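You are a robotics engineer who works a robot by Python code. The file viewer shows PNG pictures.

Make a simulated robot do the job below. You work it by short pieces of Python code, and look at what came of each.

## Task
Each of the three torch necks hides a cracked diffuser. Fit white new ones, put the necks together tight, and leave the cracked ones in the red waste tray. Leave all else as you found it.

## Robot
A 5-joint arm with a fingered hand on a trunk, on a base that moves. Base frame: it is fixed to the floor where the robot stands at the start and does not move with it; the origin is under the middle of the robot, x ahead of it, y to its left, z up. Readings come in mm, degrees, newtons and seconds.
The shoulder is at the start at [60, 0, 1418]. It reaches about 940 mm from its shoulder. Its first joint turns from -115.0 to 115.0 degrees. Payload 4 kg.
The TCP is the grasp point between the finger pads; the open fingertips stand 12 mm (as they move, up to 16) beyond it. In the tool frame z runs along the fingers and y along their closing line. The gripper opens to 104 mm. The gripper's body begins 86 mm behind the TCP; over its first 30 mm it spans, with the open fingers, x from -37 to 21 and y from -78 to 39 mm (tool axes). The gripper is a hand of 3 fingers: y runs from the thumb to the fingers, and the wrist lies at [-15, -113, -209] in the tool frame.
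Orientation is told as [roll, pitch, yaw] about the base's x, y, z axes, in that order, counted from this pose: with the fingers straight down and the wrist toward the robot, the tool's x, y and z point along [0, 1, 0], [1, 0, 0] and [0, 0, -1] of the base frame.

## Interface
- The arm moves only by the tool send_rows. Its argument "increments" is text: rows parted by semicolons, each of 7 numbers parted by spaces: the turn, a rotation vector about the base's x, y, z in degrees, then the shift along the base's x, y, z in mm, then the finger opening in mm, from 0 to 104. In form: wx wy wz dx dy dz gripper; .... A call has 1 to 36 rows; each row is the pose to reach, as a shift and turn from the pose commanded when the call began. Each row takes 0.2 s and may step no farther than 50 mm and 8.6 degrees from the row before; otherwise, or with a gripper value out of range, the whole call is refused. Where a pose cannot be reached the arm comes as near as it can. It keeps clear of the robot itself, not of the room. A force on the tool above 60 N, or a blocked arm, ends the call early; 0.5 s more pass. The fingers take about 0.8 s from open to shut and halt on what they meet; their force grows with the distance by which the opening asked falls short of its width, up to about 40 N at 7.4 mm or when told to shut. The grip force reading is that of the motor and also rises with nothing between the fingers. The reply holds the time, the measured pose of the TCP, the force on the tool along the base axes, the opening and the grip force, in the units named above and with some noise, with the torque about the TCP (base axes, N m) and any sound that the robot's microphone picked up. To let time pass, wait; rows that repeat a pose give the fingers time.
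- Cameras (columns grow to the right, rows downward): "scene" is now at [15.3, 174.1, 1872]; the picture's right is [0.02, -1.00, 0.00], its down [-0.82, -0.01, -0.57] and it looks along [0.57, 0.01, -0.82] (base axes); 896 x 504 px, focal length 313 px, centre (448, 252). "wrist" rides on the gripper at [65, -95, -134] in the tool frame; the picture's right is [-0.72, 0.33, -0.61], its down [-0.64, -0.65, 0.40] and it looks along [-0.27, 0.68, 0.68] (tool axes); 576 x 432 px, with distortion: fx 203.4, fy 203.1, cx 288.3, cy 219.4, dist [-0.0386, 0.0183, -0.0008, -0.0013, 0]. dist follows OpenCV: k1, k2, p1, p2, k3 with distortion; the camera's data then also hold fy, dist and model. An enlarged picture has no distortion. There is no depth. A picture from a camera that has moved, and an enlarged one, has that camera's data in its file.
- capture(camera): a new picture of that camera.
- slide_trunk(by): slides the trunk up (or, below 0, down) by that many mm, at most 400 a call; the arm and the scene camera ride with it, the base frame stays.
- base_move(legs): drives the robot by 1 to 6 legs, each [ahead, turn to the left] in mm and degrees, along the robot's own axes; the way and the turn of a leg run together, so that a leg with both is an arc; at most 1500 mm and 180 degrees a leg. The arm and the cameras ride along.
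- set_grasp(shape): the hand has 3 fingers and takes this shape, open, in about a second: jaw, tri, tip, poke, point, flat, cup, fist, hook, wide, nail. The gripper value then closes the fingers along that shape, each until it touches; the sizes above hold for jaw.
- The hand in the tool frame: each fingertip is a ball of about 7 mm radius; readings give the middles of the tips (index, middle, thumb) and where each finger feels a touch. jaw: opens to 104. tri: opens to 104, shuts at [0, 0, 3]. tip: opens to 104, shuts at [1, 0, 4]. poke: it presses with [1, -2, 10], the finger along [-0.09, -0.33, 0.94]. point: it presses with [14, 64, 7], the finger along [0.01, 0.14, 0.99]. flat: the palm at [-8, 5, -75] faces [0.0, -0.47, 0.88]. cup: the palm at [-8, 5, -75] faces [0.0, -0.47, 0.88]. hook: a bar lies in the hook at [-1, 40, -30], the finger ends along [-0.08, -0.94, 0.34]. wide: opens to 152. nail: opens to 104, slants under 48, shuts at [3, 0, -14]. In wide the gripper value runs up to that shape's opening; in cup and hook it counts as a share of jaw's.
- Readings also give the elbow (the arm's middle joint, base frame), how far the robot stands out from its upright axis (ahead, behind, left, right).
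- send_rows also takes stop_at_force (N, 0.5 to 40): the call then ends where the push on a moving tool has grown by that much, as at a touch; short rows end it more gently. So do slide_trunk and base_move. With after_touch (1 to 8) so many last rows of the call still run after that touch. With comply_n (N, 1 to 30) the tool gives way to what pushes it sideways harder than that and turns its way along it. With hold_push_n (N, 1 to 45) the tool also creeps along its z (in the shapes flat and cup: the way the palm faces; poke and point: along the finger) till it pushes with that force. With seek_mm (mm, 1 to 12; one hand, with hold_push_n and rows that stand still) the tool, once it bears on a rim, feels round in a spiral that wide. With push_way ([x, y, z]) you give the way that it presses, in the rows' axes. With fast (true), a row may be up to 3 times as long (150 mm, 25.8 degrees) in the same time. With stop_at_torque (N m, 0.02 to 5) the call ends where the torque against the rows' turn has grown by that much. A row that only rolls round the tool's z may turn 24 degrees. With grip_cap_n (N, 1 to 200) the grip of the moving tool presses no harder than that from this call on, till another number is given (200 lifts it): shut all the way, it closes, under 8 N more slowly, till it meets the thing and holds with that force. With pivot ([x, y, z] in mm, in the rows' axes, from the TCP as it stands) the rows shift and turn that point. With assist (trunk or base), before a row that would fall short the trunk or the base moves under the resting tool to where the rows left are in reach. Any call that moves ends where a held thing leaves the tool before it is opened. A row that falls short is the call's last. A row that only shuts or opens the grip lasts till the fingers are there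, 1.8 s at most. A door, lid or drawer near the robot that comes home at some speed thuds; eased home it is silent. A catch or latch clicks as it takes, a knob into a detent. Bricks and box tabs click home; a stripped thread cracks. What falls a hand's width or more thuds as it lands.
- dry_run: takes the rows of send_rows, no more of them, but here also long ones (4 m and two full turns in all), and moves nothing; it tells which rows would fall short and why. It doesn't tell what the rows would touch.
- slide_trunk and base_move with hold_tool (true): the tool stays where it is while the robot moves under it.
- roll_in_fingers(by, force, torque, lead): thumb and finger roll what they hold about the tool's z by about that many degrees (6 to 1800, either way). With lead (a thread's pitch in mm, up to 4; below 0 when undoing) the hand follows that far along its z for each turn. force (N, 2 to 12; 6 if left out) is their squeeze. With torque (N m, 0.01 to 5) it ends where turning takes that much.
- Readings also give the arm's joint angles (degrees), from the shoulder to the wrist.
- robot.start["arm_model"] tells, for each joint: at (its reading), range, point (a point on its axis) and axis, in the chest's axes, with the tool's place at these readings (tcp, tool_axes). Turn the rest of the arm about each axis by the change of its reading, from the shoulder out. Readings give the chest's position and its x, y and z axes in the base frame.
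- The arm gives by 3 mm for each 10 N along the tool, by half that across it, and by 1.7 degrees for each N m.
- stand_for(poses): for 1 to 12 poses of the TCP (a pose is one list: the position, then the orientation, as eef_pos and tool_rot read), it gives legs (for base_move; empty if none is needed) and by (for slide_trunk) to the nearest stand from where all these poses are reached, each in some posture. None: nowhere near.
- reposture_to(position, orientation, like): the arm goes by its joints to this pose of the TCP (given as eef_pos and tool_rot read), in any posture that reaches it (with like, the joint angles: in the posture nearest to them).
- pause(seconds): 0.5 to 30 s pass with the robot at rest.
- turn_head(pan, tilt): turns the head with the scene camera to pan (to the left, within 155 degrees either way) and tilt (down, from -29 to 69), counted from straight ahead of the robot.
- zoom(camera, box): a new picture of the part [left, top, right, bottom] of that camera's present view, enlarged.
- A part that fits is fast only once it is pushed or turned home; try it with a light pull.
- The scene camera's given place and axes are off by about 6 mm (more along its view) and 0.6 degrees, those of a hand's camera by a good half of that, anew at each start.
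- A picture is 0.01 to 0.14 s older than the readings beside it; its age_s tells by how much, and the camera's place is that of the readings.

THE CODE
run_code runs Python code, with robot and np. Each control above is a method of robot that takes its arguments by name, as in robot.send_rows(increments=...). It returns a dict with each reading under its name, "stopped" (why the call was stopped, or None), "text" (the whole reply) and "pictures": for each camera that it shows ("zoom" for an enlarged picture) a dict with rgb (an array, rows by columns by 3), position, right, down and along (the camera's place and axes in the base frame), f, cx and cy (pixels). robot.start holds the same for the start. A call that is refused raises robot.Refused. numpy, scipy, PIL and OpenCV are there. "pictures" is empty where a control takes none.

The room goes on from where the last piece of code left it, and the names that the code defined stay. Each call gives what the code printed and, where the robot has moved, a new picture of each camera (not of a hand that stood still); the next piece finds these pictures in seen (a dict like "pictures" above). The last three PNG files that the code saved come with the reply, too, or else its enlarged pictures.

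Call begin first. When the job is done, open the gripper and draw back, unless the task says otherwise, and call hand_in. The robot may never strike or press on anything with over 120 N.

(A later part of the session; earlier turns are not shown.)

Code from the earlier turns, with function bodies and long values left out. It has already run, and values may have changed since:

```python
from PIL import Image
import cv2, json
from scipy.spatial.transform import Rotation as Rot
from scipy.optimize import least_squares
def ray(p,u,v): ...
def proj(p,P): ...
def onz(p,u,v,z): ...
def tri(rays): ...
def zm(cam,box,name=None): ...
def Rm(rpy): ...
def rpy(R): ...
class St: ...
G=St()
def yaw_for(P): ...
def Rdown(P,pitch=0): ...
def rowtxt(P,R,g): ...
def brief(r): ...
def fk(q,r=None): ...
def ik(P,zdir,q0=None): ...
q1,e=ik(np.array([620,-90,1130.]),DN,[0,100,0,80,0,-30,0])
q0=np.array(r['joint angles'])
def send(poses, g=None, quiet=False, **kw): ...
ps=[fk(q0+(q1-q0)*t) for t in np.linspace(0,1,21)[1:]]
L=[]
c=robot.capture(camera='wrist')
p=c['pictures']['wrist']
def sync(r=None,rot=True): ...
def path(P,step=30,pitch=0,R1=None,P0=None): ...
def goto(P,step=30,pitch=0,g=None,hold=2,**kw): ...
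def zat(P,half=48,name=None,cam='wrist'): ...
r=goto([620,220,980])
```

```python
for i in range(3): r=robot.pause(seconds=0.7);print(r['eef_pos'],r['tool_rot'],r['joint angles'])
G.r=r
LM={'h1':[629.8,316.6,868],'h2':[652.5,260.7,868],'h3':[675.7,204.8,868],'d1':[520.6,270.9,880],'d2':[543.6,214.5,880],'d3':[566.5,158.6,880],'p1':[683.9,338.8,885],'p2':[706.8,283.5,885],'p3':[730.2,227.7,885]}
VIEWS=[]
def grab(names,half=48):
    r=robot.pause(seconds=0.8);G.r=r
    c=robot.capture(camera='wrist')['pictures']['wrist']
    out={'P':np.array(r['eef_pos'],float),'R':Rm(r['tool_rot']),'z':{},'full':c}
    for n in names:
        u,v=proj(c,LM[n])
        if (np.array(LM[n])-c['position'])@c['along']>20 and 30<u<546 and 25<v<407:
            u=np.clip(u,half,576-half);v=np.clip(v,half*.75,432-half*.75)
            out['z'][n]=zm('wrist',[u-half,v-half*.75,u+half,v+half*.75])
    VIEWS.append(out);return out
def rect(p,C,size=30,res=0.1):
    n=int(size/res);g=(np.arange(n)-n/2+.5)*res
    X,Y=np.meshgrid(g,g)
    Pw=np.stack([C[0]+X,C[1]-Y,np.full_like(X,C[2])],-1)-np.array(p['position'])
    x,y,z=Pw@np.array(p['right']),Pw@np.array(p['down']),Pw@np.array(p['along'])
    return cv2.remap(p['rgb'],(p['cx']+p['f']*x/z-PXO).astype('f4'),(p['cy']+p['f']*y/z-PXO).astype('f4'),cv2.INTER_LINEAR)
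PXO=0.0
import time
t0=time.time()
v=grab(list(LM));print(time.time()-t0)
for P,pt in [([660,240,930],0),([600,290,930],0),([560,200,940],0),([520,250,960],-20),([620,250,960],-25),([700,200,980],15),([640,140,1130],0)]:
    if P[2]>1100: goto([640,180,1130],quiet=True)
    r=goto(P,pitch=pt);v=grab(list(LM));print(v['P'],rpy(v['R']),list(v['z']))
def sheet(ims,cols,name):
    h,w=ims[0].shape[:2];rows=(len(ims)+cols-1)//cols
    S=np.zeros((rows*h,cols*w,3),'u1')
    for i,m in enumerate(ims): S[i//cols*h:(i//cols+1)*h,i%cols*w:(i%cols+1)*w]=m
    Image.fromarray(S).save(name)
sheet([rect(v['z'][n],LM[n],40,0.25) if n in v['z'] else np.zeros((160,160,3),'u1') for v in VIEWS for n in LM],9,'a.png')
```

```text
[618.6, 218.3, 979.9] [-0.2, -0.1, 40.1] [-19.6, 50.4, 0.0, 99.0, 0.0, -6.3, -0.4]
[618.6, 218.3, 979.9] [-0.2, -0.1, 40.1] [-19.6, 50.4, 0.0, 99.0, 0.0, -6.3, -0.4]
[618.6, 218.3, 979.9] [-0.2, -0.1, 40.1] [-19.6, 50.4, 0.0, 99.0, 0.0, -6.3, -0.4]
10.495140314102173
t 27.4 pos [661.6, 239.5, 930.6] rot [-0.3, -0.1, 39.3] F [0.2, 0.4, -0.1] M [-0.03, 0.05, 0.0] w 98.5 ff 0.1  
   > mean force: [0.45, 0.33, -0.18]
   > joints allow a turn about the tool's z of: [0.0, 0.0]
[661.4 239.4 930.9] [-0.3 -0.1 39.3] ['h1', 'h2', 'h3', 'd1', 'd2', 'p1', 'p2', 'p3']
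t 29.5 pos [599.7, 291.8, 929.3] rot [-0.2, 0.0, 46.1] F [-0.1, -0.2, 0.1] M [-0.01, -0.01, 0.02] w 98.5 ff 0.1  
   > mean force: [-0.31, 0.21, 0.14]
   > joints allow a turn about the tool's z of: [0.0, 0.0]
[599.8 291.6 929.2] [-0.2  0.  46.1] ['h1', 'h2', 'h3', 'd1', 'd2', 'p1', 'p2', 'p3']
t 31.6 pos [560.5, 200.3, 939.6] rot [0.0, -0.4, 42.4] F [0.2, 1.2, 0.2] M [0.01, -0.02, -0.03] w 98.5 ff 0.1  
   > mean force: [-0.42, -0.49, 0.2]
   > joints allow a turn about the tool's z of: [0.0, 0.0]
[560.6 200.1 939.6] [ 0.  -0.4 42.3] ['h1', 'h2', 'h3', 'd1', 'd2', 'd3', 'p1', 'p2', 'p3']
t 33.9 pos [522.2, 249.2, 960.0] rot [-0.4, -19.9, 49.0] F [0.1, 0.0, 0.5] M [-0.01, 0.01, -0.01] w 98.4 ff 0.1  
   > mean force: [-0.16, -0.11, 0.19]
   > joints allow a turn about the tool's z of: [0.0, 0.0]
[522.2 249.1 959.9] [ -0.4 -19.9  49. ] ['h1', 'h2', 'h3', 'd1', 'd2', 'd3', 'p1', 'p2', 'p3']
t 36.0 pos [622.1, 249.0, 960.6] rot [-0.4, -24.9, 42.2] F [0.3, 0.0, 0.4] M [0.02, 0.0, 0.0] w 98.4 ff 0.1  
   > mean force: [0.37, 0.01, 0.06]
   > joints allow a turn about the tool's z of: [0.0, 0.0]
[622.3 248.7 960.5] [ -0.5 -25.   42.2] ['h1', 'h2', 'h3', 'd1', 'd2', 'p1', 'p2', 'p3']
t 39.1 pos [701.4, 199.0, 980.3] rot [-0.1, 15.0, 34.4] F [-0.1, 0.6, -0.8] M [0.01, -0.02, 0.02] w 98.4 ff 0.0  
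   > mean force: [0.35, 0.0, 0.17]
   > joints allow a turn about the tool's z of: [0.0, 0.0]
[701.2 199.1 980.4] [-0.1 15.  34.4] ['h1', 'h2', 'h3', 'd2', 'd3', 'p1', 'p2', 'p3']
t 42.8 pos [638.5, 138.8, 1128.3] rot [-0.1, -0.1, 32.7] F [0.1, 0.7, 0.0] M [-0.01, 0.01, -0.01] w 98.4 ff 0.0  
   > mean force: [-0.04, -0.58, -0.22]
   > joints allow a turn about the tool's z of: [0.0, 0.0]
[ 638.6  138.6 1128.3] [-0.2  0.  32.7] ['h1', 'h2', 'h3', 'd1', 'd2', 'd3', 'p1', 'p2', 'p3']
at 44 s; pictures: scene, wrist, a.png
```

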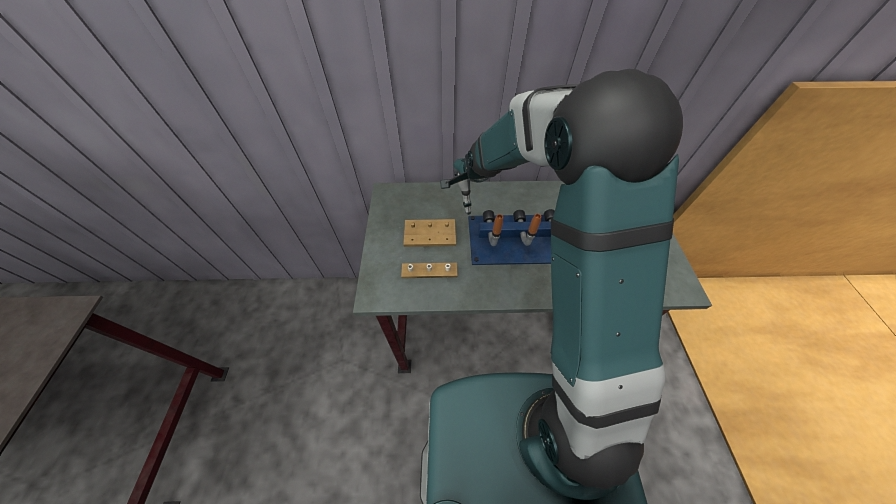

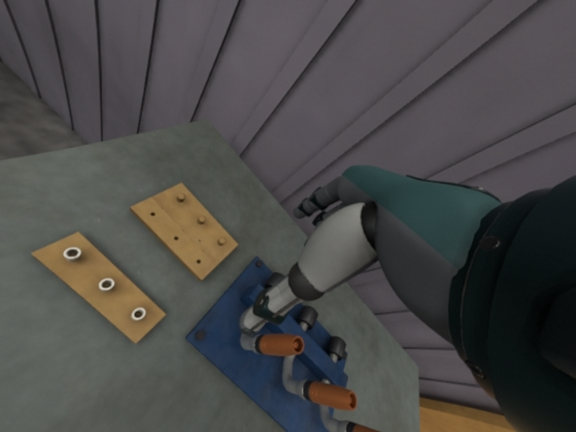

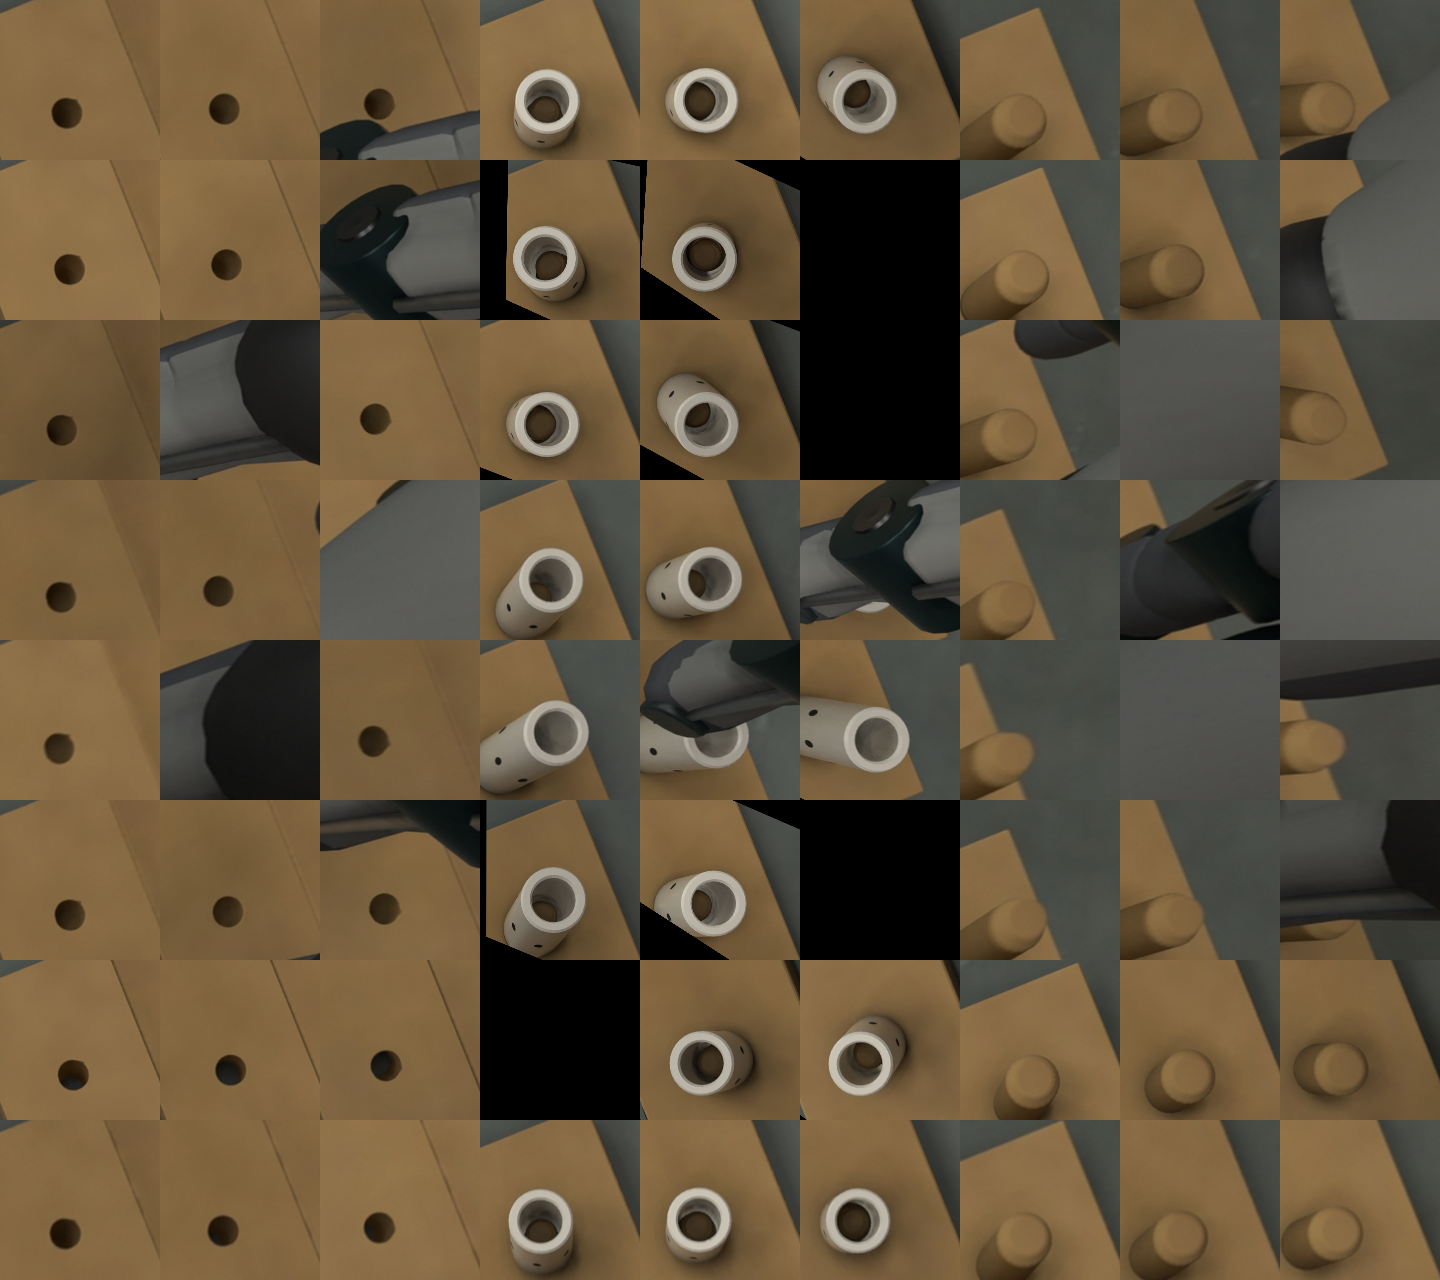

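```python
from scipy import ndimage as ndi
def fitcirc(p,C,rad,sign,size=30,res=0.1,search=6,tol=0.7,dbg=None):
    # sign=+1: brighter outside
    im=rect(p,C,size,res);g=ndi.gaussian_filter(im.astype(float).mean(-1),1.2);n=g.shape[0]
    gy,gx=np.gradient(g);a=np.linspace(0,2*np.pi,72,endpoint=False);ca,sa=np.cos(a),np.sin(a)
    mag=np.hypot(gx,gy)+1e-6; s=np.minimum(mag,2.0)/mag; gx2,gy2=ndi.gaussian_filter(gx*s,1.5),ndi.gaussian_filter(gy*s,1.5)
    off=np.arange(-search,search+.01,0.2)/res;OX,OY=np.meshgrid(off,off);c0=n/2-.5
    X=(c0+OX[...,None]+rad/res*ca);Y=(c0+OY[...,None]+rad/res*sa)
    Xi=np.clip(np.round(X).astype(int),0,n-1);Yi=np.clip(np.round(Y).astype(int),0,n-1)
    sc=(sign*(gx2[Yi,Xi]*ca+gy2[Yi,Xi]*sa)).mean(-1);i=np.unravel_index(sc.argmax(),sc.shape)
    x=np.array([c0+OX[i],c0+OY[i],rad/res])
    for it in range(3):
        rr=x[2]+np.arange(-tol/res,tol/res+.01,0.25)
        X=x[0]+rr[None]*ca[:,None];Y=x[1]+rr[None]*sa[:,None]
        d=sign*(ndi.map_coordinates(gx,[Y,X],order=1)*ca[:,None]+ndi.map_coordinates(gy,[Y,X],order=1)*sa[:,None])
        k=d.argmax(1);st=d.max(1);ok=(st>0.25*np.median(st))&(st>0.3)&(k>0)&(k<len(rr)-1)
        if ok.sum()<15: return None
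        px=X[np.arange(72),k][ok];py=Y[np.arange(72),k][ok]
        s_=least_squares(lambda x:np.hypot(px-x[0],py-x[1])-x[2],x,loss='soft_l1',f_scale=0.7);x=s_.x
    inl=(np.abs(s_.fun)<1.5).sum()
    Cw=np.array([C[0]+(x[0]-c0)*res,C[1]-(x[1]-c0)*res,C[2]])
    if dbg is not None:
        m=im.copy();cv2.circle(m,(int(x[0]*16),int(x[1]*16)),int(x[2]*16),(0,255,0),1,cv2.LINE_AA,4);dbg.append(m)
    return Cw,x[2]*res,inl
for n in LM: LM[n]=np.array(LM[n])+[-3.5,-6.5,0]
OBS=[];dbg=[]
for i,v in enumerate(VIEWS):
    for n,p in v['z'].items():
        if n[0]=='p': continue
        o=fitcirc(p,LM[n],3.75 if n[0]=='h' else 5.6,1,dbg=dbg)
        if o and o[2]>=52:
            OBS.append((i,n,p,proj(p,o[0])));print(i,n,o[0],round(o[1],2),o[2])
        elif o: print('  bad',i,n,o)
```

```text
0 h1 [626.55 308.3  868.  ] 3.81 69
0 h2 [648.61 253.43 868.  ] 3.82 72
0 h3 [670.56 198.75 868.  ] 3.81 72
0 d1 [517.39 265.58 880.  ] 5.46 53
0 d2 [540.16 209.4  880.  ] 5.39 64
0 d3 [562.75 153.22 880.  ] 5.43 58
1 h1 [627.21 309.25 868.  ] 3.83 70
1 h2 [649.16 254.49 868.  ] 3.82 72
  bad 1 h3 (array([672.29, 191.98, 868.  ]), np.float64(3.8022124315335066), np.int64(11))
1 d1 [516.62 266.3  880.  ] 5.7 52
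1 d2 [539.73 209.72 880.  ] 5.45 63
2 h1 [625.27 309.05 868.  ] 3.8 69
  bad 2 h2 (array([654.5 , 248.01, 868.  ]), np.float64(3.4822115706526784), np.int64(16))
2 h3 [669.51 200.03 868.  ] 3.8 69
2 d1 [517.44 264.75 880.  ] 5.43 71
2 d2 [540.25 208.35 880.  ] 5.45 60
3 h1 [625.06 307.29 868.  ] 3.78 68
3 h2 [647.12 252.86 868.  ] 3.77 72
  bad 3 h3 (array([674.77, 199.28, 868.  ]), np.float64(4.080060679639355), np.int64(11))
3 d1 [518.39 265.82 880.  ] 5.43 66
3 d2 [541.09 209.67 880.  ] 5.44 65
  bad 3 d3 (array([567.82, 155.93, 880.  ]), np.float64(5.738744053505002), np.int64(13))
4 h1 [624.6  309.48 868.  ] 3.77 65
  bad 4 h2 (array([647.61, 251.17, 868.  ]), np.float64(3.8604932299279313), np.int64(19))
4 h3 [669.1  199.45 868.  ] 3.78 68
4 d1 [519.58 267.62 880.  ] 5.49 66
  bad 4 d2 (array([542.59, 210.6 , 880.  ]), np.float64(5.510703301234141), np.int64(41))
4 d3 [565.61 153.66 880.  ] 5.47 72
5 h1 [627.31 307.82 868.  ] 3.83 70
5 h2 [649.51 252.72 868.  ] 3.83 72
5 h3 [671.84 197.58 868.  ] 3.84 69
5 d1 [518.92 265.89 880.  ] 5.54 62
5 d2 [542.04 208.64 880.  ] 5.53 64
6 h1 [628.15 307.85 868.  ] 3.82 70
6 h2 [650.21 253.15 868.  ] 3.83 72
6 h3 [672.21 198.35 868.  ] 3.82 71
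6 d2 [539.03 208.67 880.  ] 5.43 60
  bad 6 d3 (array([561.47, 152.67, 880.  ]), np.float64(5.543460355295007), np.int64(35))
7 h1 [626.14 308.16 868.  ] 3.83 71
7 h2 [648.32 252.96 868.  ] 3.83 72
7 h3 [670.54 197.84 868.  ] 3.82 71
  bad 7 d1 (array([515.52, 265.59, 880.  ]), np.float64(5.567865660092423), np.int64(49))
7 d2 [538.4  209.53 880.  ] 5.41 61
7 d3 [561.06 153.45 880.  ] 5.37 70
at 44 s; pictures: none, as the robot has not moved
```

```python
def corr(p,Rt,x):
    q=dict(p);dR=Rt@Rot.from_rotvec(np.radians(x[3:6])).as_matrix()@Rt.T
    q['position']=np.array(p['position'])+Rt@x[:3]
    for k in ['right','down','along']: q[k]=dR@np.array(p[k])
    if len(x)>6:
        pass
    return q
def ba(OBS,names):
    def f(x):
        out=[]
        for i,n,p,uv in OBS:
            q=corr(p,VIEWS[i]['R'],x[:6]);L=x[6+3*names.index(n):][:3]
            o,d=ray(q,*uv);e=(L-o)-d*((L-o)@d);out+=list(e)
        return np.r_[out,x[:3]/3*0.2,x[3:6]/0.35*0.2]
    s=least_squares(f,np.r_[np.zeros(6),np.concatenate([LM[n] for n in names])],loss='soft_l1',f_scale=0.4)
    cov=np.linalg.inv(s.jac.T@s.jac)*0.2**2
    return s,np.sqrt(np.diag(cov))
names=['h1','h2','h3','d1','d2','d3']
s,sd=ba(OBS,names);print(s.x[:6],sd[:6]);print(s.x[6:].reshape(-1,3),sd[6:9])
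res=s.fun[:-6].reshape(-1,3);print(np.sqrt((res**2).sum(1).mean()))
for o,e in zip(OBS,res): print(o[0],o[1],e)
for v in VIEWS:
    c=v['full'];print(v['R'].T@(c['position']-v['P']),(v['R'].T@c['along']*100),(v['R'].T@c['right']*100))
```

```text
[ 1.31 -7.71  1.7  -0.43 -0.42  0.06] [1.21 0.67 0.42 0.05 0.05 0.08]
[[623.79 305.19 864.55]
 [646.19 249.68 864.69]
 [668.6  194.17 864.67]
 [512.7  260.45 881.97]
 [535.09 204.97 882.22]
 [557.63 149.63 881.45]] [1.06 0.94 0.44]
0.49891061721994157
0 h1 [-0.17  0.02 -0.08]
0 h2 [-0.11  0.   -0.07]
0 h3 [-0.08 -0.12 -0.05]
0 d1 [-0.23 -0.02 -0.02]
0 d2 [-0.21 -0.17 -0.04]
0 d3 [-0.12  0.07 -0.05]
1 h1 [ 0.25 -0.84 -0.23]
1 h2 [ 0.28 -0.99  0.03]
1 d1 [ 0.27 -1.   -0.24]
1 d2 [ 0.15 -1.11  0.11]
2 h1 [0.26 0.12 0.21]
2 h3 [0.06 0.11 0.02]
2 d1 [0.2  0.29 0.03]
2 d2 [0.25 0.21 0.01]
3 h1 [-0.14  0.22  0.01]
3 h2 [-0.13  0.1  -0.09]
3 d1 [-0.1   0.26  0.08]
3 d2 [0.02 0.12 0.02]
4 h1 [ 0.17 -0.55 -0.14]
4 h3 [ 0.01 -0.43  0.  ]
4 d1 [ 0.32 -0.61 -0.02]
4 d3 [-0.03 -0.28  0.03]
5 h1 [-0.45  0.93  0.17]
5 h2 [-0.08  0.72  0.13]
5 h3 [0.04 0.59 0.03]
5 d1 [-0.64  0.49  0.01]
5 d2 [-0.18  0.13 -0.07]
6 h1 [ 0.03 -0.02 -0.  ]
6 h2 [-0.01 -0.1  -0.01]
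6 h3 [-0.05  0.01 -0.01]
6 d2 [-0.11  0.1   0.03]
7 h1 [-0.01  0.03  0.01]
7 h2 [0.06 0.01 0.02]
7 h3 [ 0.02 -0.04  0.  ]
7 d2 [0.1  0.02 0.01]
7 d3 [0.15 0.17 0.02]
[  63.64  -95.46 -135.79] [-26.88  68.29  67.93] [-71.91  32.7  -61.31]
[  65.37  -96.61 -136.01] [-26.86  68.37  67.85] [-72.07  32.45 -61.25]
[  63.11  -96.31 -136.72] [-26.69  68.31  67.98] [-72.12  32.63 -61.11]
[  64.03  -95.88 -134.67] [-26.86  68.36  67.86] [-71.69  32.86 -61.48]
[  65.6   -95.36 -135.48] [-26.67  68.38  67.93] [-72.08  32.64 -61.15]
[  63.78  -96.01 -135.37] [-26.95  68.32  67.86] [-71.96  32.54 -61.34]
[  64.69  -95.97 -136.21] [-26.87  68.27  67.95] [-71.97  32.65 -61.28]
[  64.2   -95.38 -136.22] [-26.72  68.37  67.9 ] [-72.07  32.6  -61.19]
at 44 s; pictures: none, as the robot has not moved
```

```python
for v in VIEWS[:3]:
    print([np.array(p['position']).tolist() for p in v['z'].values()][:4],[ (p['f'],p['cx'],p['cy']) for p in v['z'].values()][:2])
camP=np.mean([v['R'].T@(v['full']['position']-v['P']) for v in VIEWS],0)
camR=Rot.from_matrix([v['R'].T@np.array([v['full'][k] for k in ['right','down','along']]).T for v in VIEWS]).mean().as_matrix()
def ba2(mode,fs):
    def f(x):
        out=[]
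        for i,n,p,uv in OBS:
            v=VIEWS[i];q=dict(p)
            if mode=='tcp':
                q['position']=v['P']+v['R']@camP;M=v['R']@camR;q['right'],q['down'],q['along']=M.T
            q=corr(q,v['R'],x[:6]);q['f']=q['f']*(1+x[6]*fs);L=x[7+3*names.index(n):][:3]
            o,d=ray(q,*uv);e=(L-o)-d*((L-o)@d);out+=list(e)
        return np.r_[out,x[:3]/3*0.2,x[3:6]/0.35*0.2,x[6]*0.2]
    s=least_squares(f,np.r_[np.zeros(7),np.concatenate([LM[n] for n in names])],loss='soft_l1',f_scale=0.4)
    res=s.fun[:-7].reshape(-1,3);print(mode,fs,s.x[:7],np.sqrt((res**2).sum(1).mean()));print(s.x[7:].reshape(-1,3))
    for i in range(len(VIEWS)): print('  ',i,res[[o[0]==i for o in OBS]].mean(0),end='')
    print()
    return s
for m in ['cam','tcp']:
    for fs in [0,0.01]: ba2(m,fs)
```

```text
[[504.1, 205.7, 1115.3], [504.1, 205.7, 1115.3], [504.1, 205.7, 1115.3], [504.1, 205.7, 1115.3]] [(1205.7, 721.3, 271.1), (1208.7, 568.5, 60.2)]
[[544.6, 229.2, 1066.4], [544.6, 229.2, 1066.4], [544.6, 229.2, 1066.4], [544.6, 229.2, 1066.4]] [(1200.6, 812.7, 262.1), (1206.7, 609.2, -10.5)]
[[487.2, 266.3, 1065.7], [487.2, 266.3, 1065.7], [487.2, 266.3, 1065.7], [487.2, 266.3, 1065.7]] [(1212.9, 429.7, 43.3), (1204.7, 271.5, -212.3)]
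cam 0 [ 1.31 -7.71  1.7  -0.43 -0.42  0.06 -0.  ] 0.49891042363797344
[[623.79 305.19 864.55]
 [646.19 249.68 864.69]
 [668.6  194.17 864.67]
 [512.7  260.45 881.97]
 [535.09 204.97 882.22]
 [557.63 149.63 881.45]]
   0 [-0.16 -0.04 -0.05]   1 [ 0.24 -0.98 -0.08]   2 [0.19 0.18 0.07]   3 [-0.09  0.17  0.  ]   4 [ 0.12 -0.47 -0.03]   5 [-0.26  0.57  0.05]   6 [-0.03 -0.   -0.  ]   7 [0.06 0.04 0.01]
cam 0.01 [ 1.18 -7.49  1.88 -0.45 -0.43  0.07 -0.15] 0.4984231690490516
[[623.94 305.17 864.67]
 [646.35 249.66 864.8 ]
 [668.75 194.13 864.78]
 [512.92 260.48 881.94]
 [535.3  204.98 882.17]
 [557.81 149.62 881.49]]
   0 [-0.15 -0.04 -0.05]   1 [ 0.23 -0.98 -0.07]   2 [0.21 0.18 0.08]   3 [-0.09  0.17 -0.  ]   4 [ 0.11 -0.44 -0.04]   5 [-0.27  0.57  0.06]   6 [-0.05 -0.    0.  ]   7 [0.07 0.04 0.01]
tcp 0 [ -1.73 -11.35   4.2   -0.76  -0.19   0.07  -0.  ] 0.6622294227887452
[[623.07 301.98 863.56]
 [645.4  246.76 863.41]
 [667.89 191.54 862.4 ]
 [512.59 257.4  880.34]
 [534.51 202.25 880.13]
 [556.36 146.64 880.59]]
   0 [ 0.4  -0.47  0.08]   1 [-0.64  0.14 -0.07]   2 [ 0.57 -0.29  0.32]   3 [-0.27 -0.07 -0.3 ]   4 [-0.36  0.95 -0.14]   5 [-0.07 -0.05  0.09]   6 [-0.06  0.39 -0.02]   7 [0.09 0.03 0.01]
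tcp 0.01 [  0.1  -15.61   1.8   -0.32   0.03  -0.16   2.35] 0.5469562301521914
[[619.91 301.72 861.6 ]
 [642.32 246.76 861.52]
 [664.94 192.11 860.64]
 [508.6  256.27 880.4 ]
 [530.67 201.48 880.71]
 [553.2  146.6  879.66]]
   0 [ 0.29 -0.44  0.03]   1 [-0.64  0.15 -0.17]   2 [ 0.3  -0.27  0.19]   3 [-0.17 -0.05 -0.14]   4 [-0.17  0.55  0.04]   5 [-0.03  0.02  0.05]   6 [ 0.12  0.44 -0.05]   7 [-0.05  0.07  0.01]
at 44 s; pictures: none, as the robot has not moved
```

```python
XC=s.x[:6].copy()
FT=[]
def setg(g,n=3,**kw): return send([(G.P,G.R,g)]*n,**kw)
for g in [60,22,0]:
    r=setg(g);print(r['fingertips'])
    Rt=Rm(r['tool_rot']);P=np.array(r['eef_pos'])
    p=zat(P,72)
    FT.append((r,p))
    im=cv2.resize(p['rgb'],None,fx=2,fy=2,interpolation=cv2.INTER_CUBIC)
    for q,col in [(p,(255,0,0)),(corr(p,Rt,XC),(0,255,0))]:
        for ft in [r['fingertips'][0],r['fingertips'][2]]:
            W=P+Rt@np.array(ft);uv=proj(q,W)*2;rad=2*7*q['f']/((W-q['position'])@q['along'])
            cv2.circle(im,tuple(int(x) for x in uv),int(rad),col,1)
    Image.fromarray(im).save('g%d.png'%g)
```

```text
t 45.1 pos [638.6, 138.6, 1128.3] rot [-0.2, 0.0, 32.7] F [0.0, -0.8, 0.3] M [0.01, -0.02, 0.02] w 58.8 ff 0.1  
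   > mean force: [0.18, 0.25, 0.08]
   > joints allow a turn about the tool's z of: [0.0, 0.0]
[[-0.4, 37.0, 3.9], [-9.2, -4.6, -47.1], [-0.3, -37.8, 3.6]]
t 46.8 pos [638.6, 138.6, 1128.3] rot [-0.2, 0.0, 32.7] F [-0.4, -0.5, 0.0] M [0.02, -0.03, 0.06] w 20.7 ff 0.1  
   > mean force: [0.03, 0.02, -0.15]
   > joints allow a turn about the tool's z of: [0.0, 0.0]
[[-0.2, 17.2, 4.6], [-9.2, -4.6, -47.1], [-0.3, -19.6, 2.7]]
t 48.7 pos [638.6, 138.6, 1128.3] rot [-0.2, 0.0, 32.7] F [-0.5, 0.3, -0.1] M [-0.02, 0.04, 0.01] w 0.1 ff 40.8  
   > mean force: [-0.3, -0.04, -0.04]
   > joints allow a turn about the tool's z of: [0.0, 0.0]
[[4.5, -12.0, -3.4], [-8.7, -2.1, -51.6], [-5.9, 8.5, -2.7]]
at 49 s; pictures: scene, wrist, g60.png, g22.png, g0.png
```

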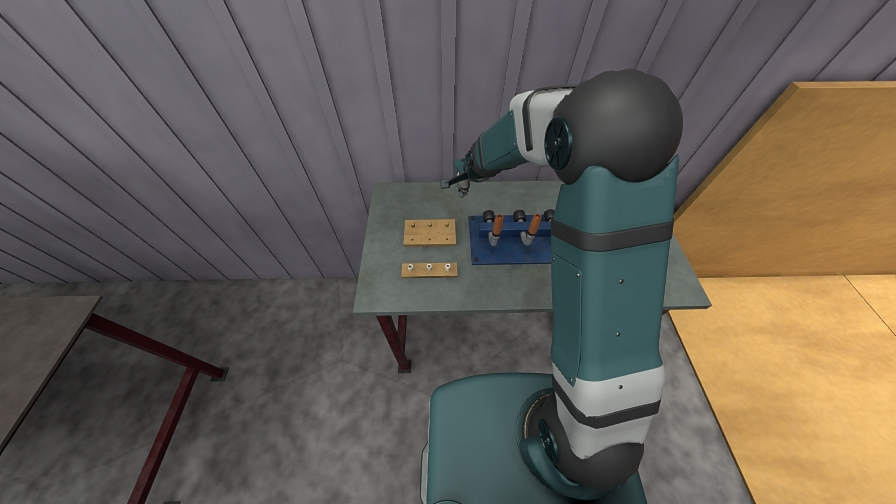

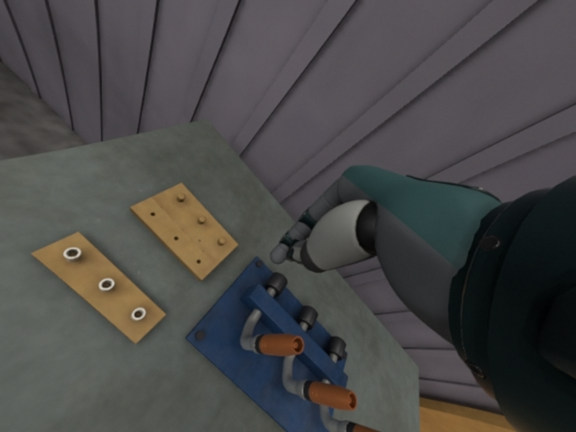

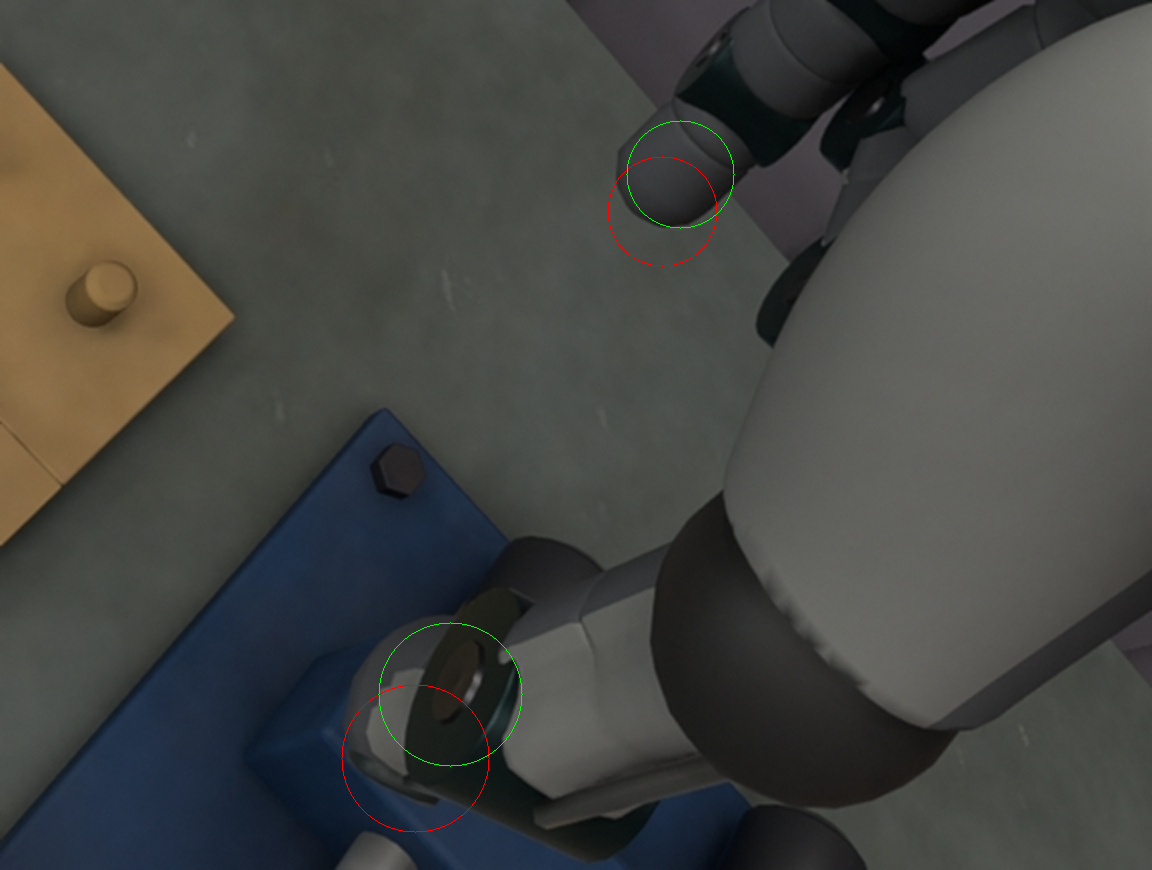

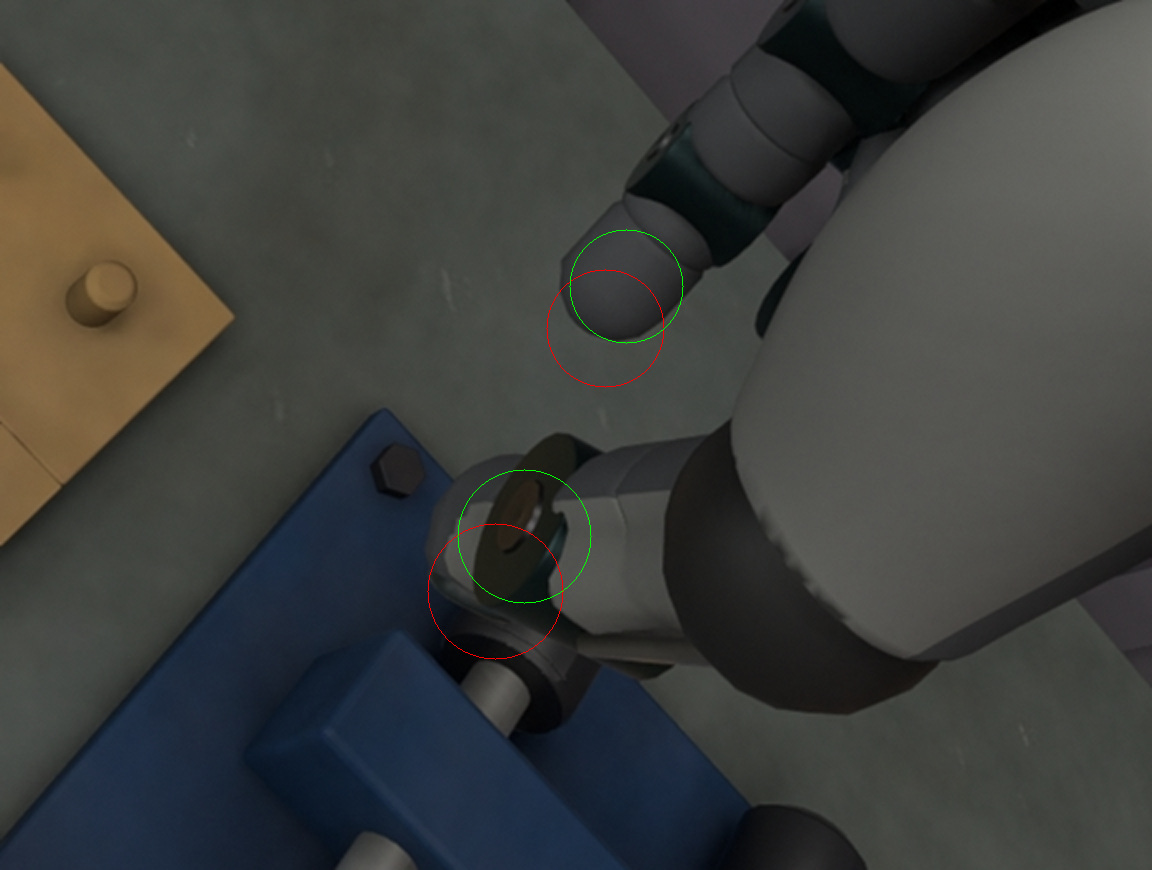

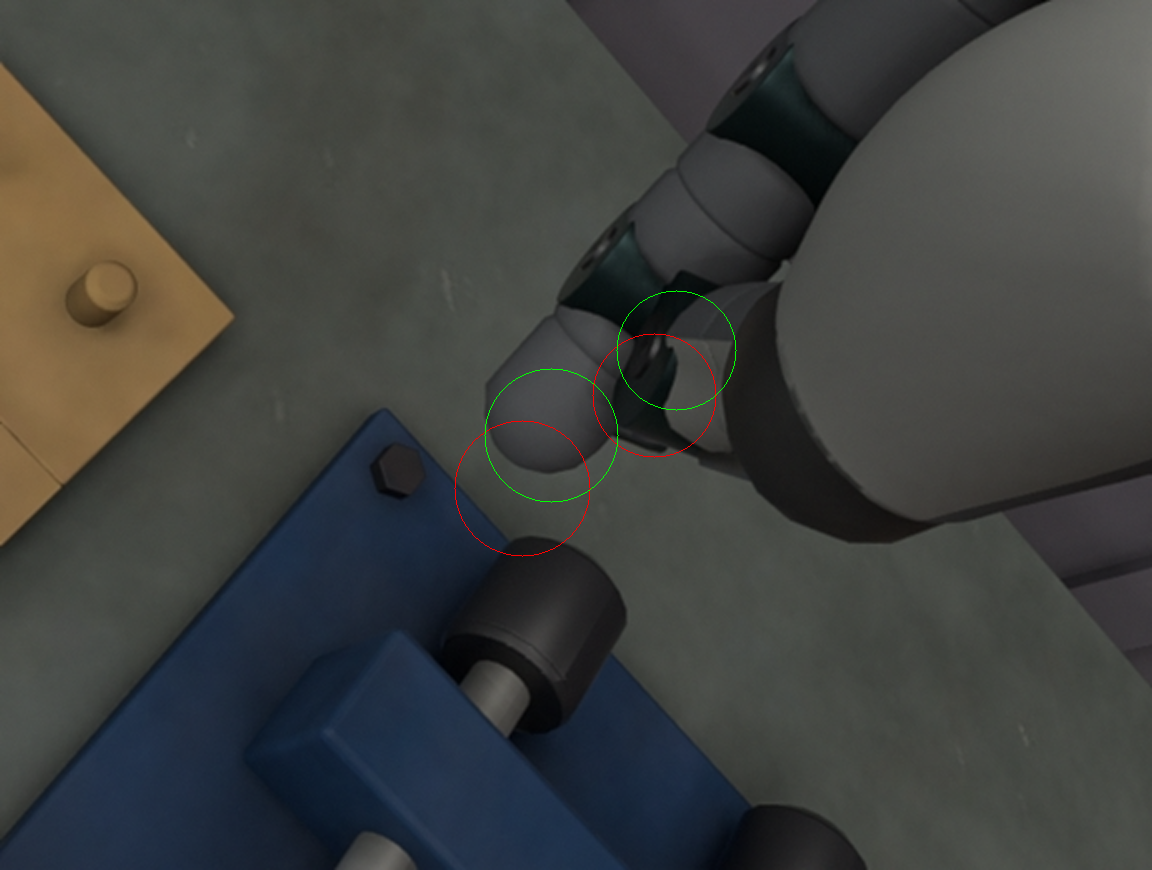

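```python
r=setg(70)
for n,p_ in {'n1':[680.9,40.1,1049],'n2':[722.8,-62.9,1049],'n3':[764.9,-165.5,1049]}.items(): LM[n]=np.array(p_)+[-5,-10,0]
for n,L in zip(names,s.x[6:].reshape(-1,3)): LM[n]=L.copy()
NV=len(VIEWS)
for P in [[720,20,1110],[680,-10,1085],[760,-80,1110],[720,-110,1085],[800,-190,1110],[765,-215,1085]]:
    goto(P,quiet=True);v=grab(['n1','n2','n3']);print(v['P'],list(v['z']))
sheet([rect(corr(v['z'][n],v['R'],XC),LM[n],40,0.16) if n in v['z'] else np.zeros((250,250,3),'u1') for n in ['n1','n2','n3'] for v in VIEWS[NV:]],6,'a.png')
```

```text
t 50.5 pos [638.6, 138.6, 1128.3] rot [-0.2, 0.0, 32.7] F [-0.4, 0.2, -0.2] M [0.01, 0.01, -0.01] w 67.4 ff 0.1  
   > mean force: [-0.04, -0.11, 0.13]
   > joints allow a turn about the tool's z of: [0.0, 0.0]
[ 721.3   16.9 1111.6] ['n1', 'n2', 'n3']
[ 680.6  -11.9 1084.9] ['n1', 'n2', 'n3']
[ 761.3  -80.2 1109.2] ['n1', 'n2', 'n3']
[ 721.  -109.3 1086.8] ['n1', 'n2', 'n3']
[ 799.9 -192.7 1108.9] ['n2', 'n3']
[ 767.3 -217.3 1084.9] ['n2', 'n3']
at 63 s; pictures: scene, wrist, a.png
```

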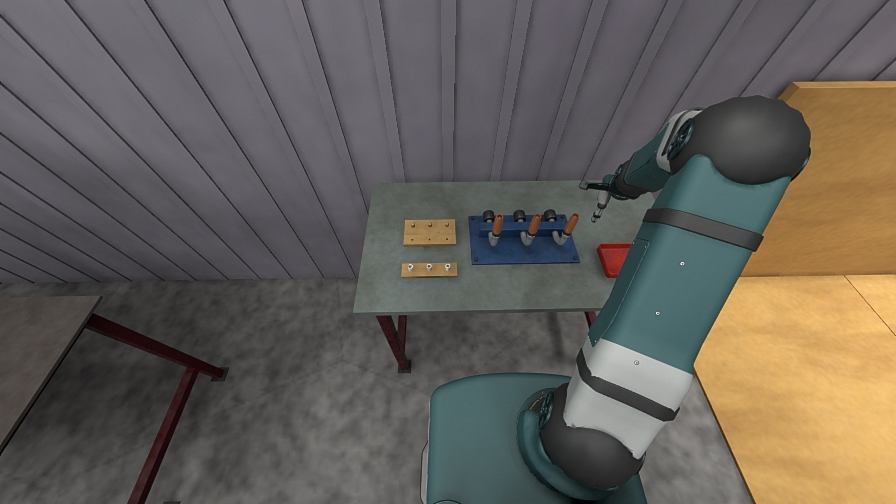

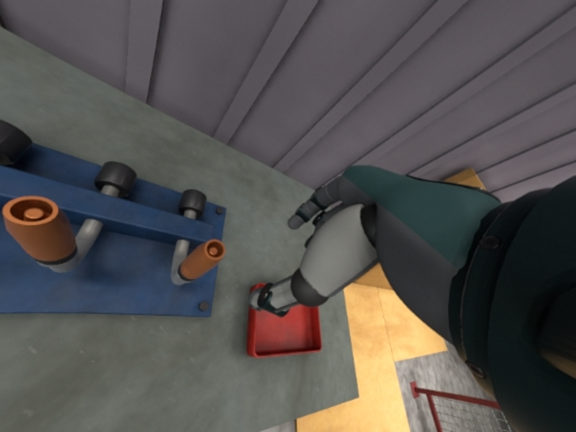

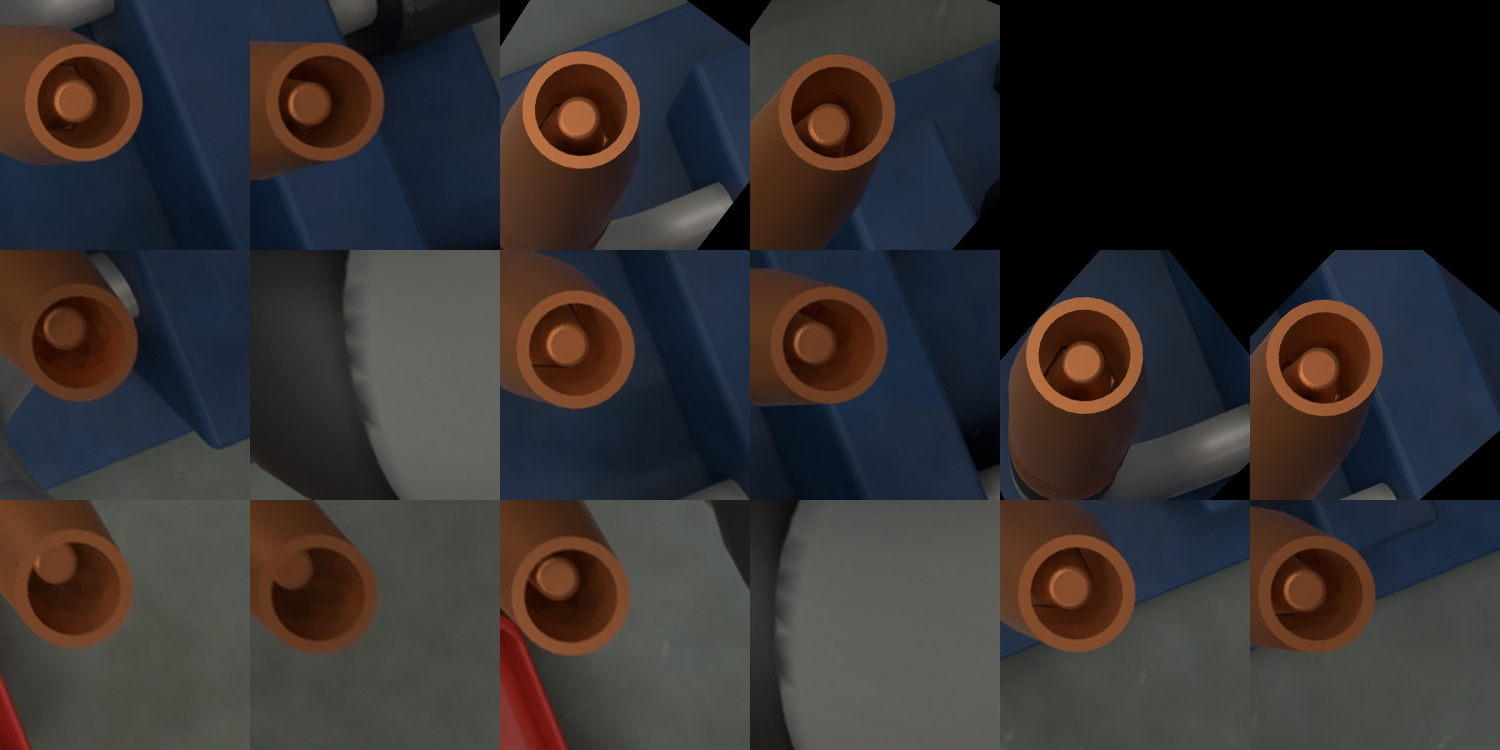

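```python
for n in ['n1','n2','n3']: LM[n]=LM[n]+[-7.5,4,0]
for i,v in enumerate(VIEWS):
    if i<NV: continue
    for n,p in v['z'].items():
        q=corr(p,v['R'],XC);o=fitcirc(q,LM[n],7.4,1,size=36,search=4)
        if o and o[2]>=50:
            OBS.append((i,n,p,proj(q,o[0])));print(i,n,o[0],round(o[1],2),o[2])
        elif o: print('  bad',i,n,o)
names=['h1','h2','h3','d1','d2','d3','n1','n2','n3']
s,sd=ba(OBS,names);print(s.x[:6],sd[:6]);print(s.x[6:].reshape(-1,3),sd[6:9])
res=s.fun[:-6].reshape(-1,3);print(np.sqrt((res**2).sum(1).mean()))
for i in range(len(VIEWS)): print('  ',i,res[[o[0]==i for o in OBS]].mean(0))
print(G.r['text'])
```

```text
8 n1 [ 669.29   33.69 1049.  ] 7.37 72
8 n2 [ 710.37  -67.69 1049.  ] 7.4 63
8 n3 [ 751.74 -169.72 1049.  ] 7.42 63
9 n1 [ 667.89   33.8  1049.  ] 7.4 72
  bad 9 n2 (array([ 708.18,  -65.86, 1049.  ]), np.float64(8.266111860783564), np.int64(6))
9 n3 [ 750.81 -170.6  1049.  ] 7.46 62
10 n1 [ 668.89   32.51 1049.  ] 7.37 72
10 n2 [ 709.89  -68.83 1049.  ] 7.42 72
10 n3 [ 751.23 -170.85 1049.  ] 7.43 72
11 n1 [ 669.8    32.12 1049.  ] 7.3 72
11 n2 [ 710.42  -68.13 1049.  ] 7.34 72
  bad 11 n3 (array([ 750.55, -169.34, 1049.  ]), np.float64(8.06613320944014), np.int64(12))
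12 n2 [ 711.33  -69.77 1049.  ] 7.33 72
12 n3 [ 752.16 -170.46 1049.  ] 7.36 72
13 n2 [ 709.73  -70.16 1049.  ] 7.32 72
13 n3 [ 750.58 -170.61 1049.  ] 7.36 72
[ 1.61 -7.07  1.56 -0.37 -0.39  0.13] [0.94 0.61 0.4  0.04 0.04 0.08]
[[ 624.02  305.65  864.44]
 [ 646.35  250.09  864.63]
 [ 668.68  194.55  864.58]
 [ 512.84  261.02  881.99]
 [ 535.18  205.51  882.22]
 [ 557.64  150.1   881.48]
 [ 670.46   34.06 1045.98]
 [ 711.63  -68.66 1046.74]
 [ 751.94 -170.61 1048.25]] [0.9  0.79 0.39]
0.5346636446408614
   0 [-0.15 -0.04 -0.05]
   1 [ 0.23 -1.04 -0.09]
   2 [0.25 0.2  0.09]
   3 [-0.11  0.23  0.02]
   4 [ 0.13 -0.42 -0.01]
   5 [-0.29  0.52  0.  ]
   6 [-0.06 -0.05 -0.  ]
   7 [0.09 0.03 0.02]
   8 [-0.25 -0.1  -0.02]
   9 [0.28 0.03 0.03]
   10 [0.5  0.24 0.02]
   11 [-0.65 -0.29 -0.22]
   12 [-0.57 -0.11 -0.07]
   13 [ 0.53 -0.    0.2 ]
t: 62.9
eef_pos: [767.3, -217.3, 1084.9]
tool_rot: [-0.2, 0.0, -4.1]
force: [0.6, -1.0, 0.3]
mean force: [-0.12, 0.0, 0.04]
moment: [0.01, 0.0, -0.02]
grip_width: 67.5
finger_force: 0.0
shape: tip
fingertips: [[-0.1, 42.2, 4.3], [-8.7, -3.0, -48.1], [-0.4, -43.4, 3.4]]
joint angles: [24.6, 36.9, 0.0, 102.0, 0.0, 4.1, -0.3]
elbow: [393.3, -203.4, 1538.3]
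trunk travel left (down, up): [-801.0, 189.0]
robot x, y, heading: [105.8, -206.4, 20.5]
stands out: [677.0, 286.0, 326.0, 326.0]
chest position: [103.7, -206.0, 1287.8]
chest axes: [[0.9381, 0.3463, -0.0001], [-0.3463, 0.9381, 0.0], [0.0001, 0.0, 1.0]]
head pan, tilt: [1.0, 55.2]
at 63 s; pictures: none, as the robot has not moved
```

```python
CM=[([620,220,980],0),([660,240,930],0),([600,290,930],0),([560,200,940],0),([520,250,960],-20),([620,250,960],-25),([700,200,980],15),([640,140,1130],0)]+[(p,0) for p in [[720,20,1110],[680,-10,1085],[760,-80,1110],[720,-110,1085],[800,-190,1110],[765,-215,1085]]]
for i,(v,(P,pt)) in enumerate(zip(VIEWS,CM)):
    c=v['full'];Rc=np.array([c[k] for k in ['right','down','along']]).T@camR.T
    Pc=c['position']-Rc@camP
    e=res[[o[0]==i for o in OBS]].mean(0)
    print(i,'meas-cmd',v['P']-P,'cam-cmd',Pc-P,'true-cmd',Pc+e-P,'rpy cam',rpy(Rc)-[0,pt,yaw_for(P)],'meas',rpy(v['R'])-[0,pt,yaw_for(P)])
```

```text
0 meas-cmd [-1.4 -1.7 -0.1] cam-cmd [-0.64 -2.11 -0.13] true-cmd [-0.79 -2.15 -0.17] rpy cam [-0.26 -0.05  0.14] meas [-0.2  -0.1   0.13]
1 meas-cmd [ 1.4 -0.6  0.9] cam-cmd [ 0.22 -0.23  1.16] true-cmd [ 0.45 -1.27  1.06] rpy cam [-0.26 -0.17  0.15] meas [-0.3  -0.1   0.24]
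2 meas-cmd [-0.2  1.6 -0.8] cam-cmd [ 0.13  0.61 -0.05] true-cmd [0.39 0.81 0.04] rpy cam [-0.08  0.02  0.21] meas [-0.2   0.    0.23]
3 meas-cmd [ 0.6  0.1 -0.4] cam-cmd [ 0.98 -0.19 -1.38] true-cmd [ 0.87  0.04 -1.36] rpy cam [-0.19 -0.36  0.08] meas [ 0.   -0.4  -0.07]
4 meas-cmd [ 2.2 -0.9 -0.1] cam-cmd [ 1.48  0.66 -0.29] true-cmd [ 1.6   0.25 -0.3 ] rpy cam [-0.31  0.08  0.15] meas [-0.4   0.1   0.13]
5 meas-cmd [ 2.3 -1.3  0.5] cam-cmd [ 2.79 -1.87  0.12] true-cmd [ 2.5  -1.35  0.12] rpy cam [-0.53 -0.02  0.08] meas [-0.5   0.    0.15]
6 meas-cmd [ 1.2 -0.9  0.4] cam-cmd [ 0.94 -0.74  0.8 ] true-cmd [ 0.88 -0.78  0.8 ] rpy cam [-0.13  0.04  0.18] meas [-0.1 -0.   0.2]
7 meas-cmd [-1.4 -1.4 -1.7] cam-cmd [-0.97 -1.02 -1.32] true-cmd [-0.88 -0.99 -1.3 ] rpy cam [-0.12 -0.03  0.07] meas [-0.2   0.    0.07]
8 meas-cmd [ 1.3 -3.1  1.6] cam-cmd [ 1.7  -2.57  0.47] true-cmd [ 1.45 -2.66  0.46] rpy cam [-0.27 -0.28  0.07] meas [-0.1  -0.2   0.02]
9 meas-cmd [ 0.6 -1.9 -0.1] cam-cmd [ 0.22 -1.51  0.61] true-cmd [ 0.5  -1.49  0.64] rpy cam [-0.35 -0.14  0.23] meas [-0.4   0.    0.25]
10 meas-cmd [ 1.3 -0.2 -0.8] cam-cmd [ 0.4  -0.63 -0.4 ] true-cmd [ 0.9  -0.39 -0.37] rpy cam [-0.14 -0.1   0.08] meas [ 0.   -0.1   0.07]
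11 meas-cmd [1.  0.7 1.8] cam-cmd [2.74 0.32 0.48] true-cmd [2.09 0.03 0.26] rpy cam [-0.15 -0.19  0.19] meas [-0.2  -0.2   0.17]
12 meas-cmd [-0.1 -2.7 -1.1] cam-cmd [ 1.66 -3.86 -1.15] true-cmd [ 1.09 -3.97 -1.22] rpy cam [-0.27 -0.03  0.07] meas [-0.1   0.1  -0.03]
13 meas-cmd [ 2.3 -2.3 -0.1] cam-cmd [ 1.75 -2.75 -0.7 ] true-cmd [ 2.28 -2.76 -0.51] rpy cam [-0.26  0.12  0.17] meas [-0.2   0.    0.14]
at 63 s; pictures: none, as the robot has not moved
```

```python
XC=s.x[:6].copy()
for n,L in zip(names,s.x[6:].reshape(-1,3)): LM[n]=L.copy()
for n in ['n1','n2','n3']: LM[n][2]=1047
def est(r=None,c=None):
    # fused tool pose
    r=r or G.r;c=c or robot.capture(camera='wrist')['pictures']['wrist']
    Rc=np.array([c[k] for k in ['right','down','along']]).T@camR.T
    R=Rot.from_matrix([Rc,Rm(r['tool_rot'])]).mean().as_matrix()
    return 0.5*(np.array(r['eef_pos'])+c['position']-Rc@camP),R
def fixcam(p,P,R):
    q=dict(p);q['position']=P+R@camP;q['right'],q['down'],q['along']=(R@camR).T
    return corr(q,R,XC)
def look(C,half=48,name=None):
    c=robot.capture(camera='wrist')['pictures']['wrist'];P,R=est(G.r,c)
    u,v=proj(fixcam(c,P,R),C);u=np.clip(u,half,576-half);v=np.clip(v,half*.75,432-half*.75)
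    q=fixcam(zm('wrist',[u-half,v-half*.75,u+half,v+half*.75],name),P,R);q['P']=P;q['R']=R
    return q
def side(p,C,z0,z1,w=25,res=0.15):
    d=np.array(C[:2])-p['position'][:2];d/=np.linalg.norm(d);t=np.array([d[1],-d[0],0])
    xs=np.arange(-w,w,res);zs_=np.arange(z1,z0,-res);X,Z=np.meshgrid(xs,zs_)
    Pw=np.stack([C[0]+X*t[0],C[1]+X*t[1],Z],-1)-p['position']
    x,y,z=Pw@p['right'],Pw@p['down'],Pw@p['along']
    im=cv2.remap(p['rgb'],(p['cx']+p['f']*x/z).astype('f4'),(p['cy']+p['f']*y/z).astype('f4'),cv2.INTER_CUBIC)
    for zz in range(int(np.ceil(z0/5))*5,int(z1)+1,5):
        yy=int((z1-zz)/res);cv2.line(im,(0,yy),(14 if zz%10 else 24,yy),(255,255,0),1);cv2.line(im,(im.shape[1]-14,yy),(im.shape[1],yy),(255,255,0),1)
        if zz%10==0: cv2.putText(im,str(zz),(26,yy+4),0,0.4,(255,255,0),1)
    for xx in range(-int(w//5)*5,int(w)+1,5):
        u=int((xx+w)/res);cv2.line(im,(u,0),(u,10 if xx else 25),(0,255,0),1);cv2.line(im,(u,im.shape[0]-(10 if xx else 25)),(u,im.shape[0]),(0,255,0),1)
    return im
NN=np.array([0.926,0.378,0]);LL=np.array([-0.378,0.926,0])
def viewpos(n): 
    p=LM[n]-95*NN-40*LL;p[2]=960;return p
vp=viewpos('n1')
goto([vp[0],vp[1],1100],quiet=True);goto(vp,pitch=-20,g=30)
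q=look(LM['n1']-[0,0,45],80,'b.png');Image.fromarray(side(q,LM['n1'],945,1060)).save('a.png')
```

```text
t 66.9 pos [597.0, -40.8, 959.5] rot [-0.4, -20.0, 16.8] F [0.0, 0.9, -0.1] M [0.0, 0.0, 0.04] w 27.9 ff 0.1  
   > mean force: [0.57, -0.2, -0.07]
   > joints allow a turn about the tool's z of: [0.0, 0.0]
at 67 s; pictures: scene, wrist, b.png, a.png
```

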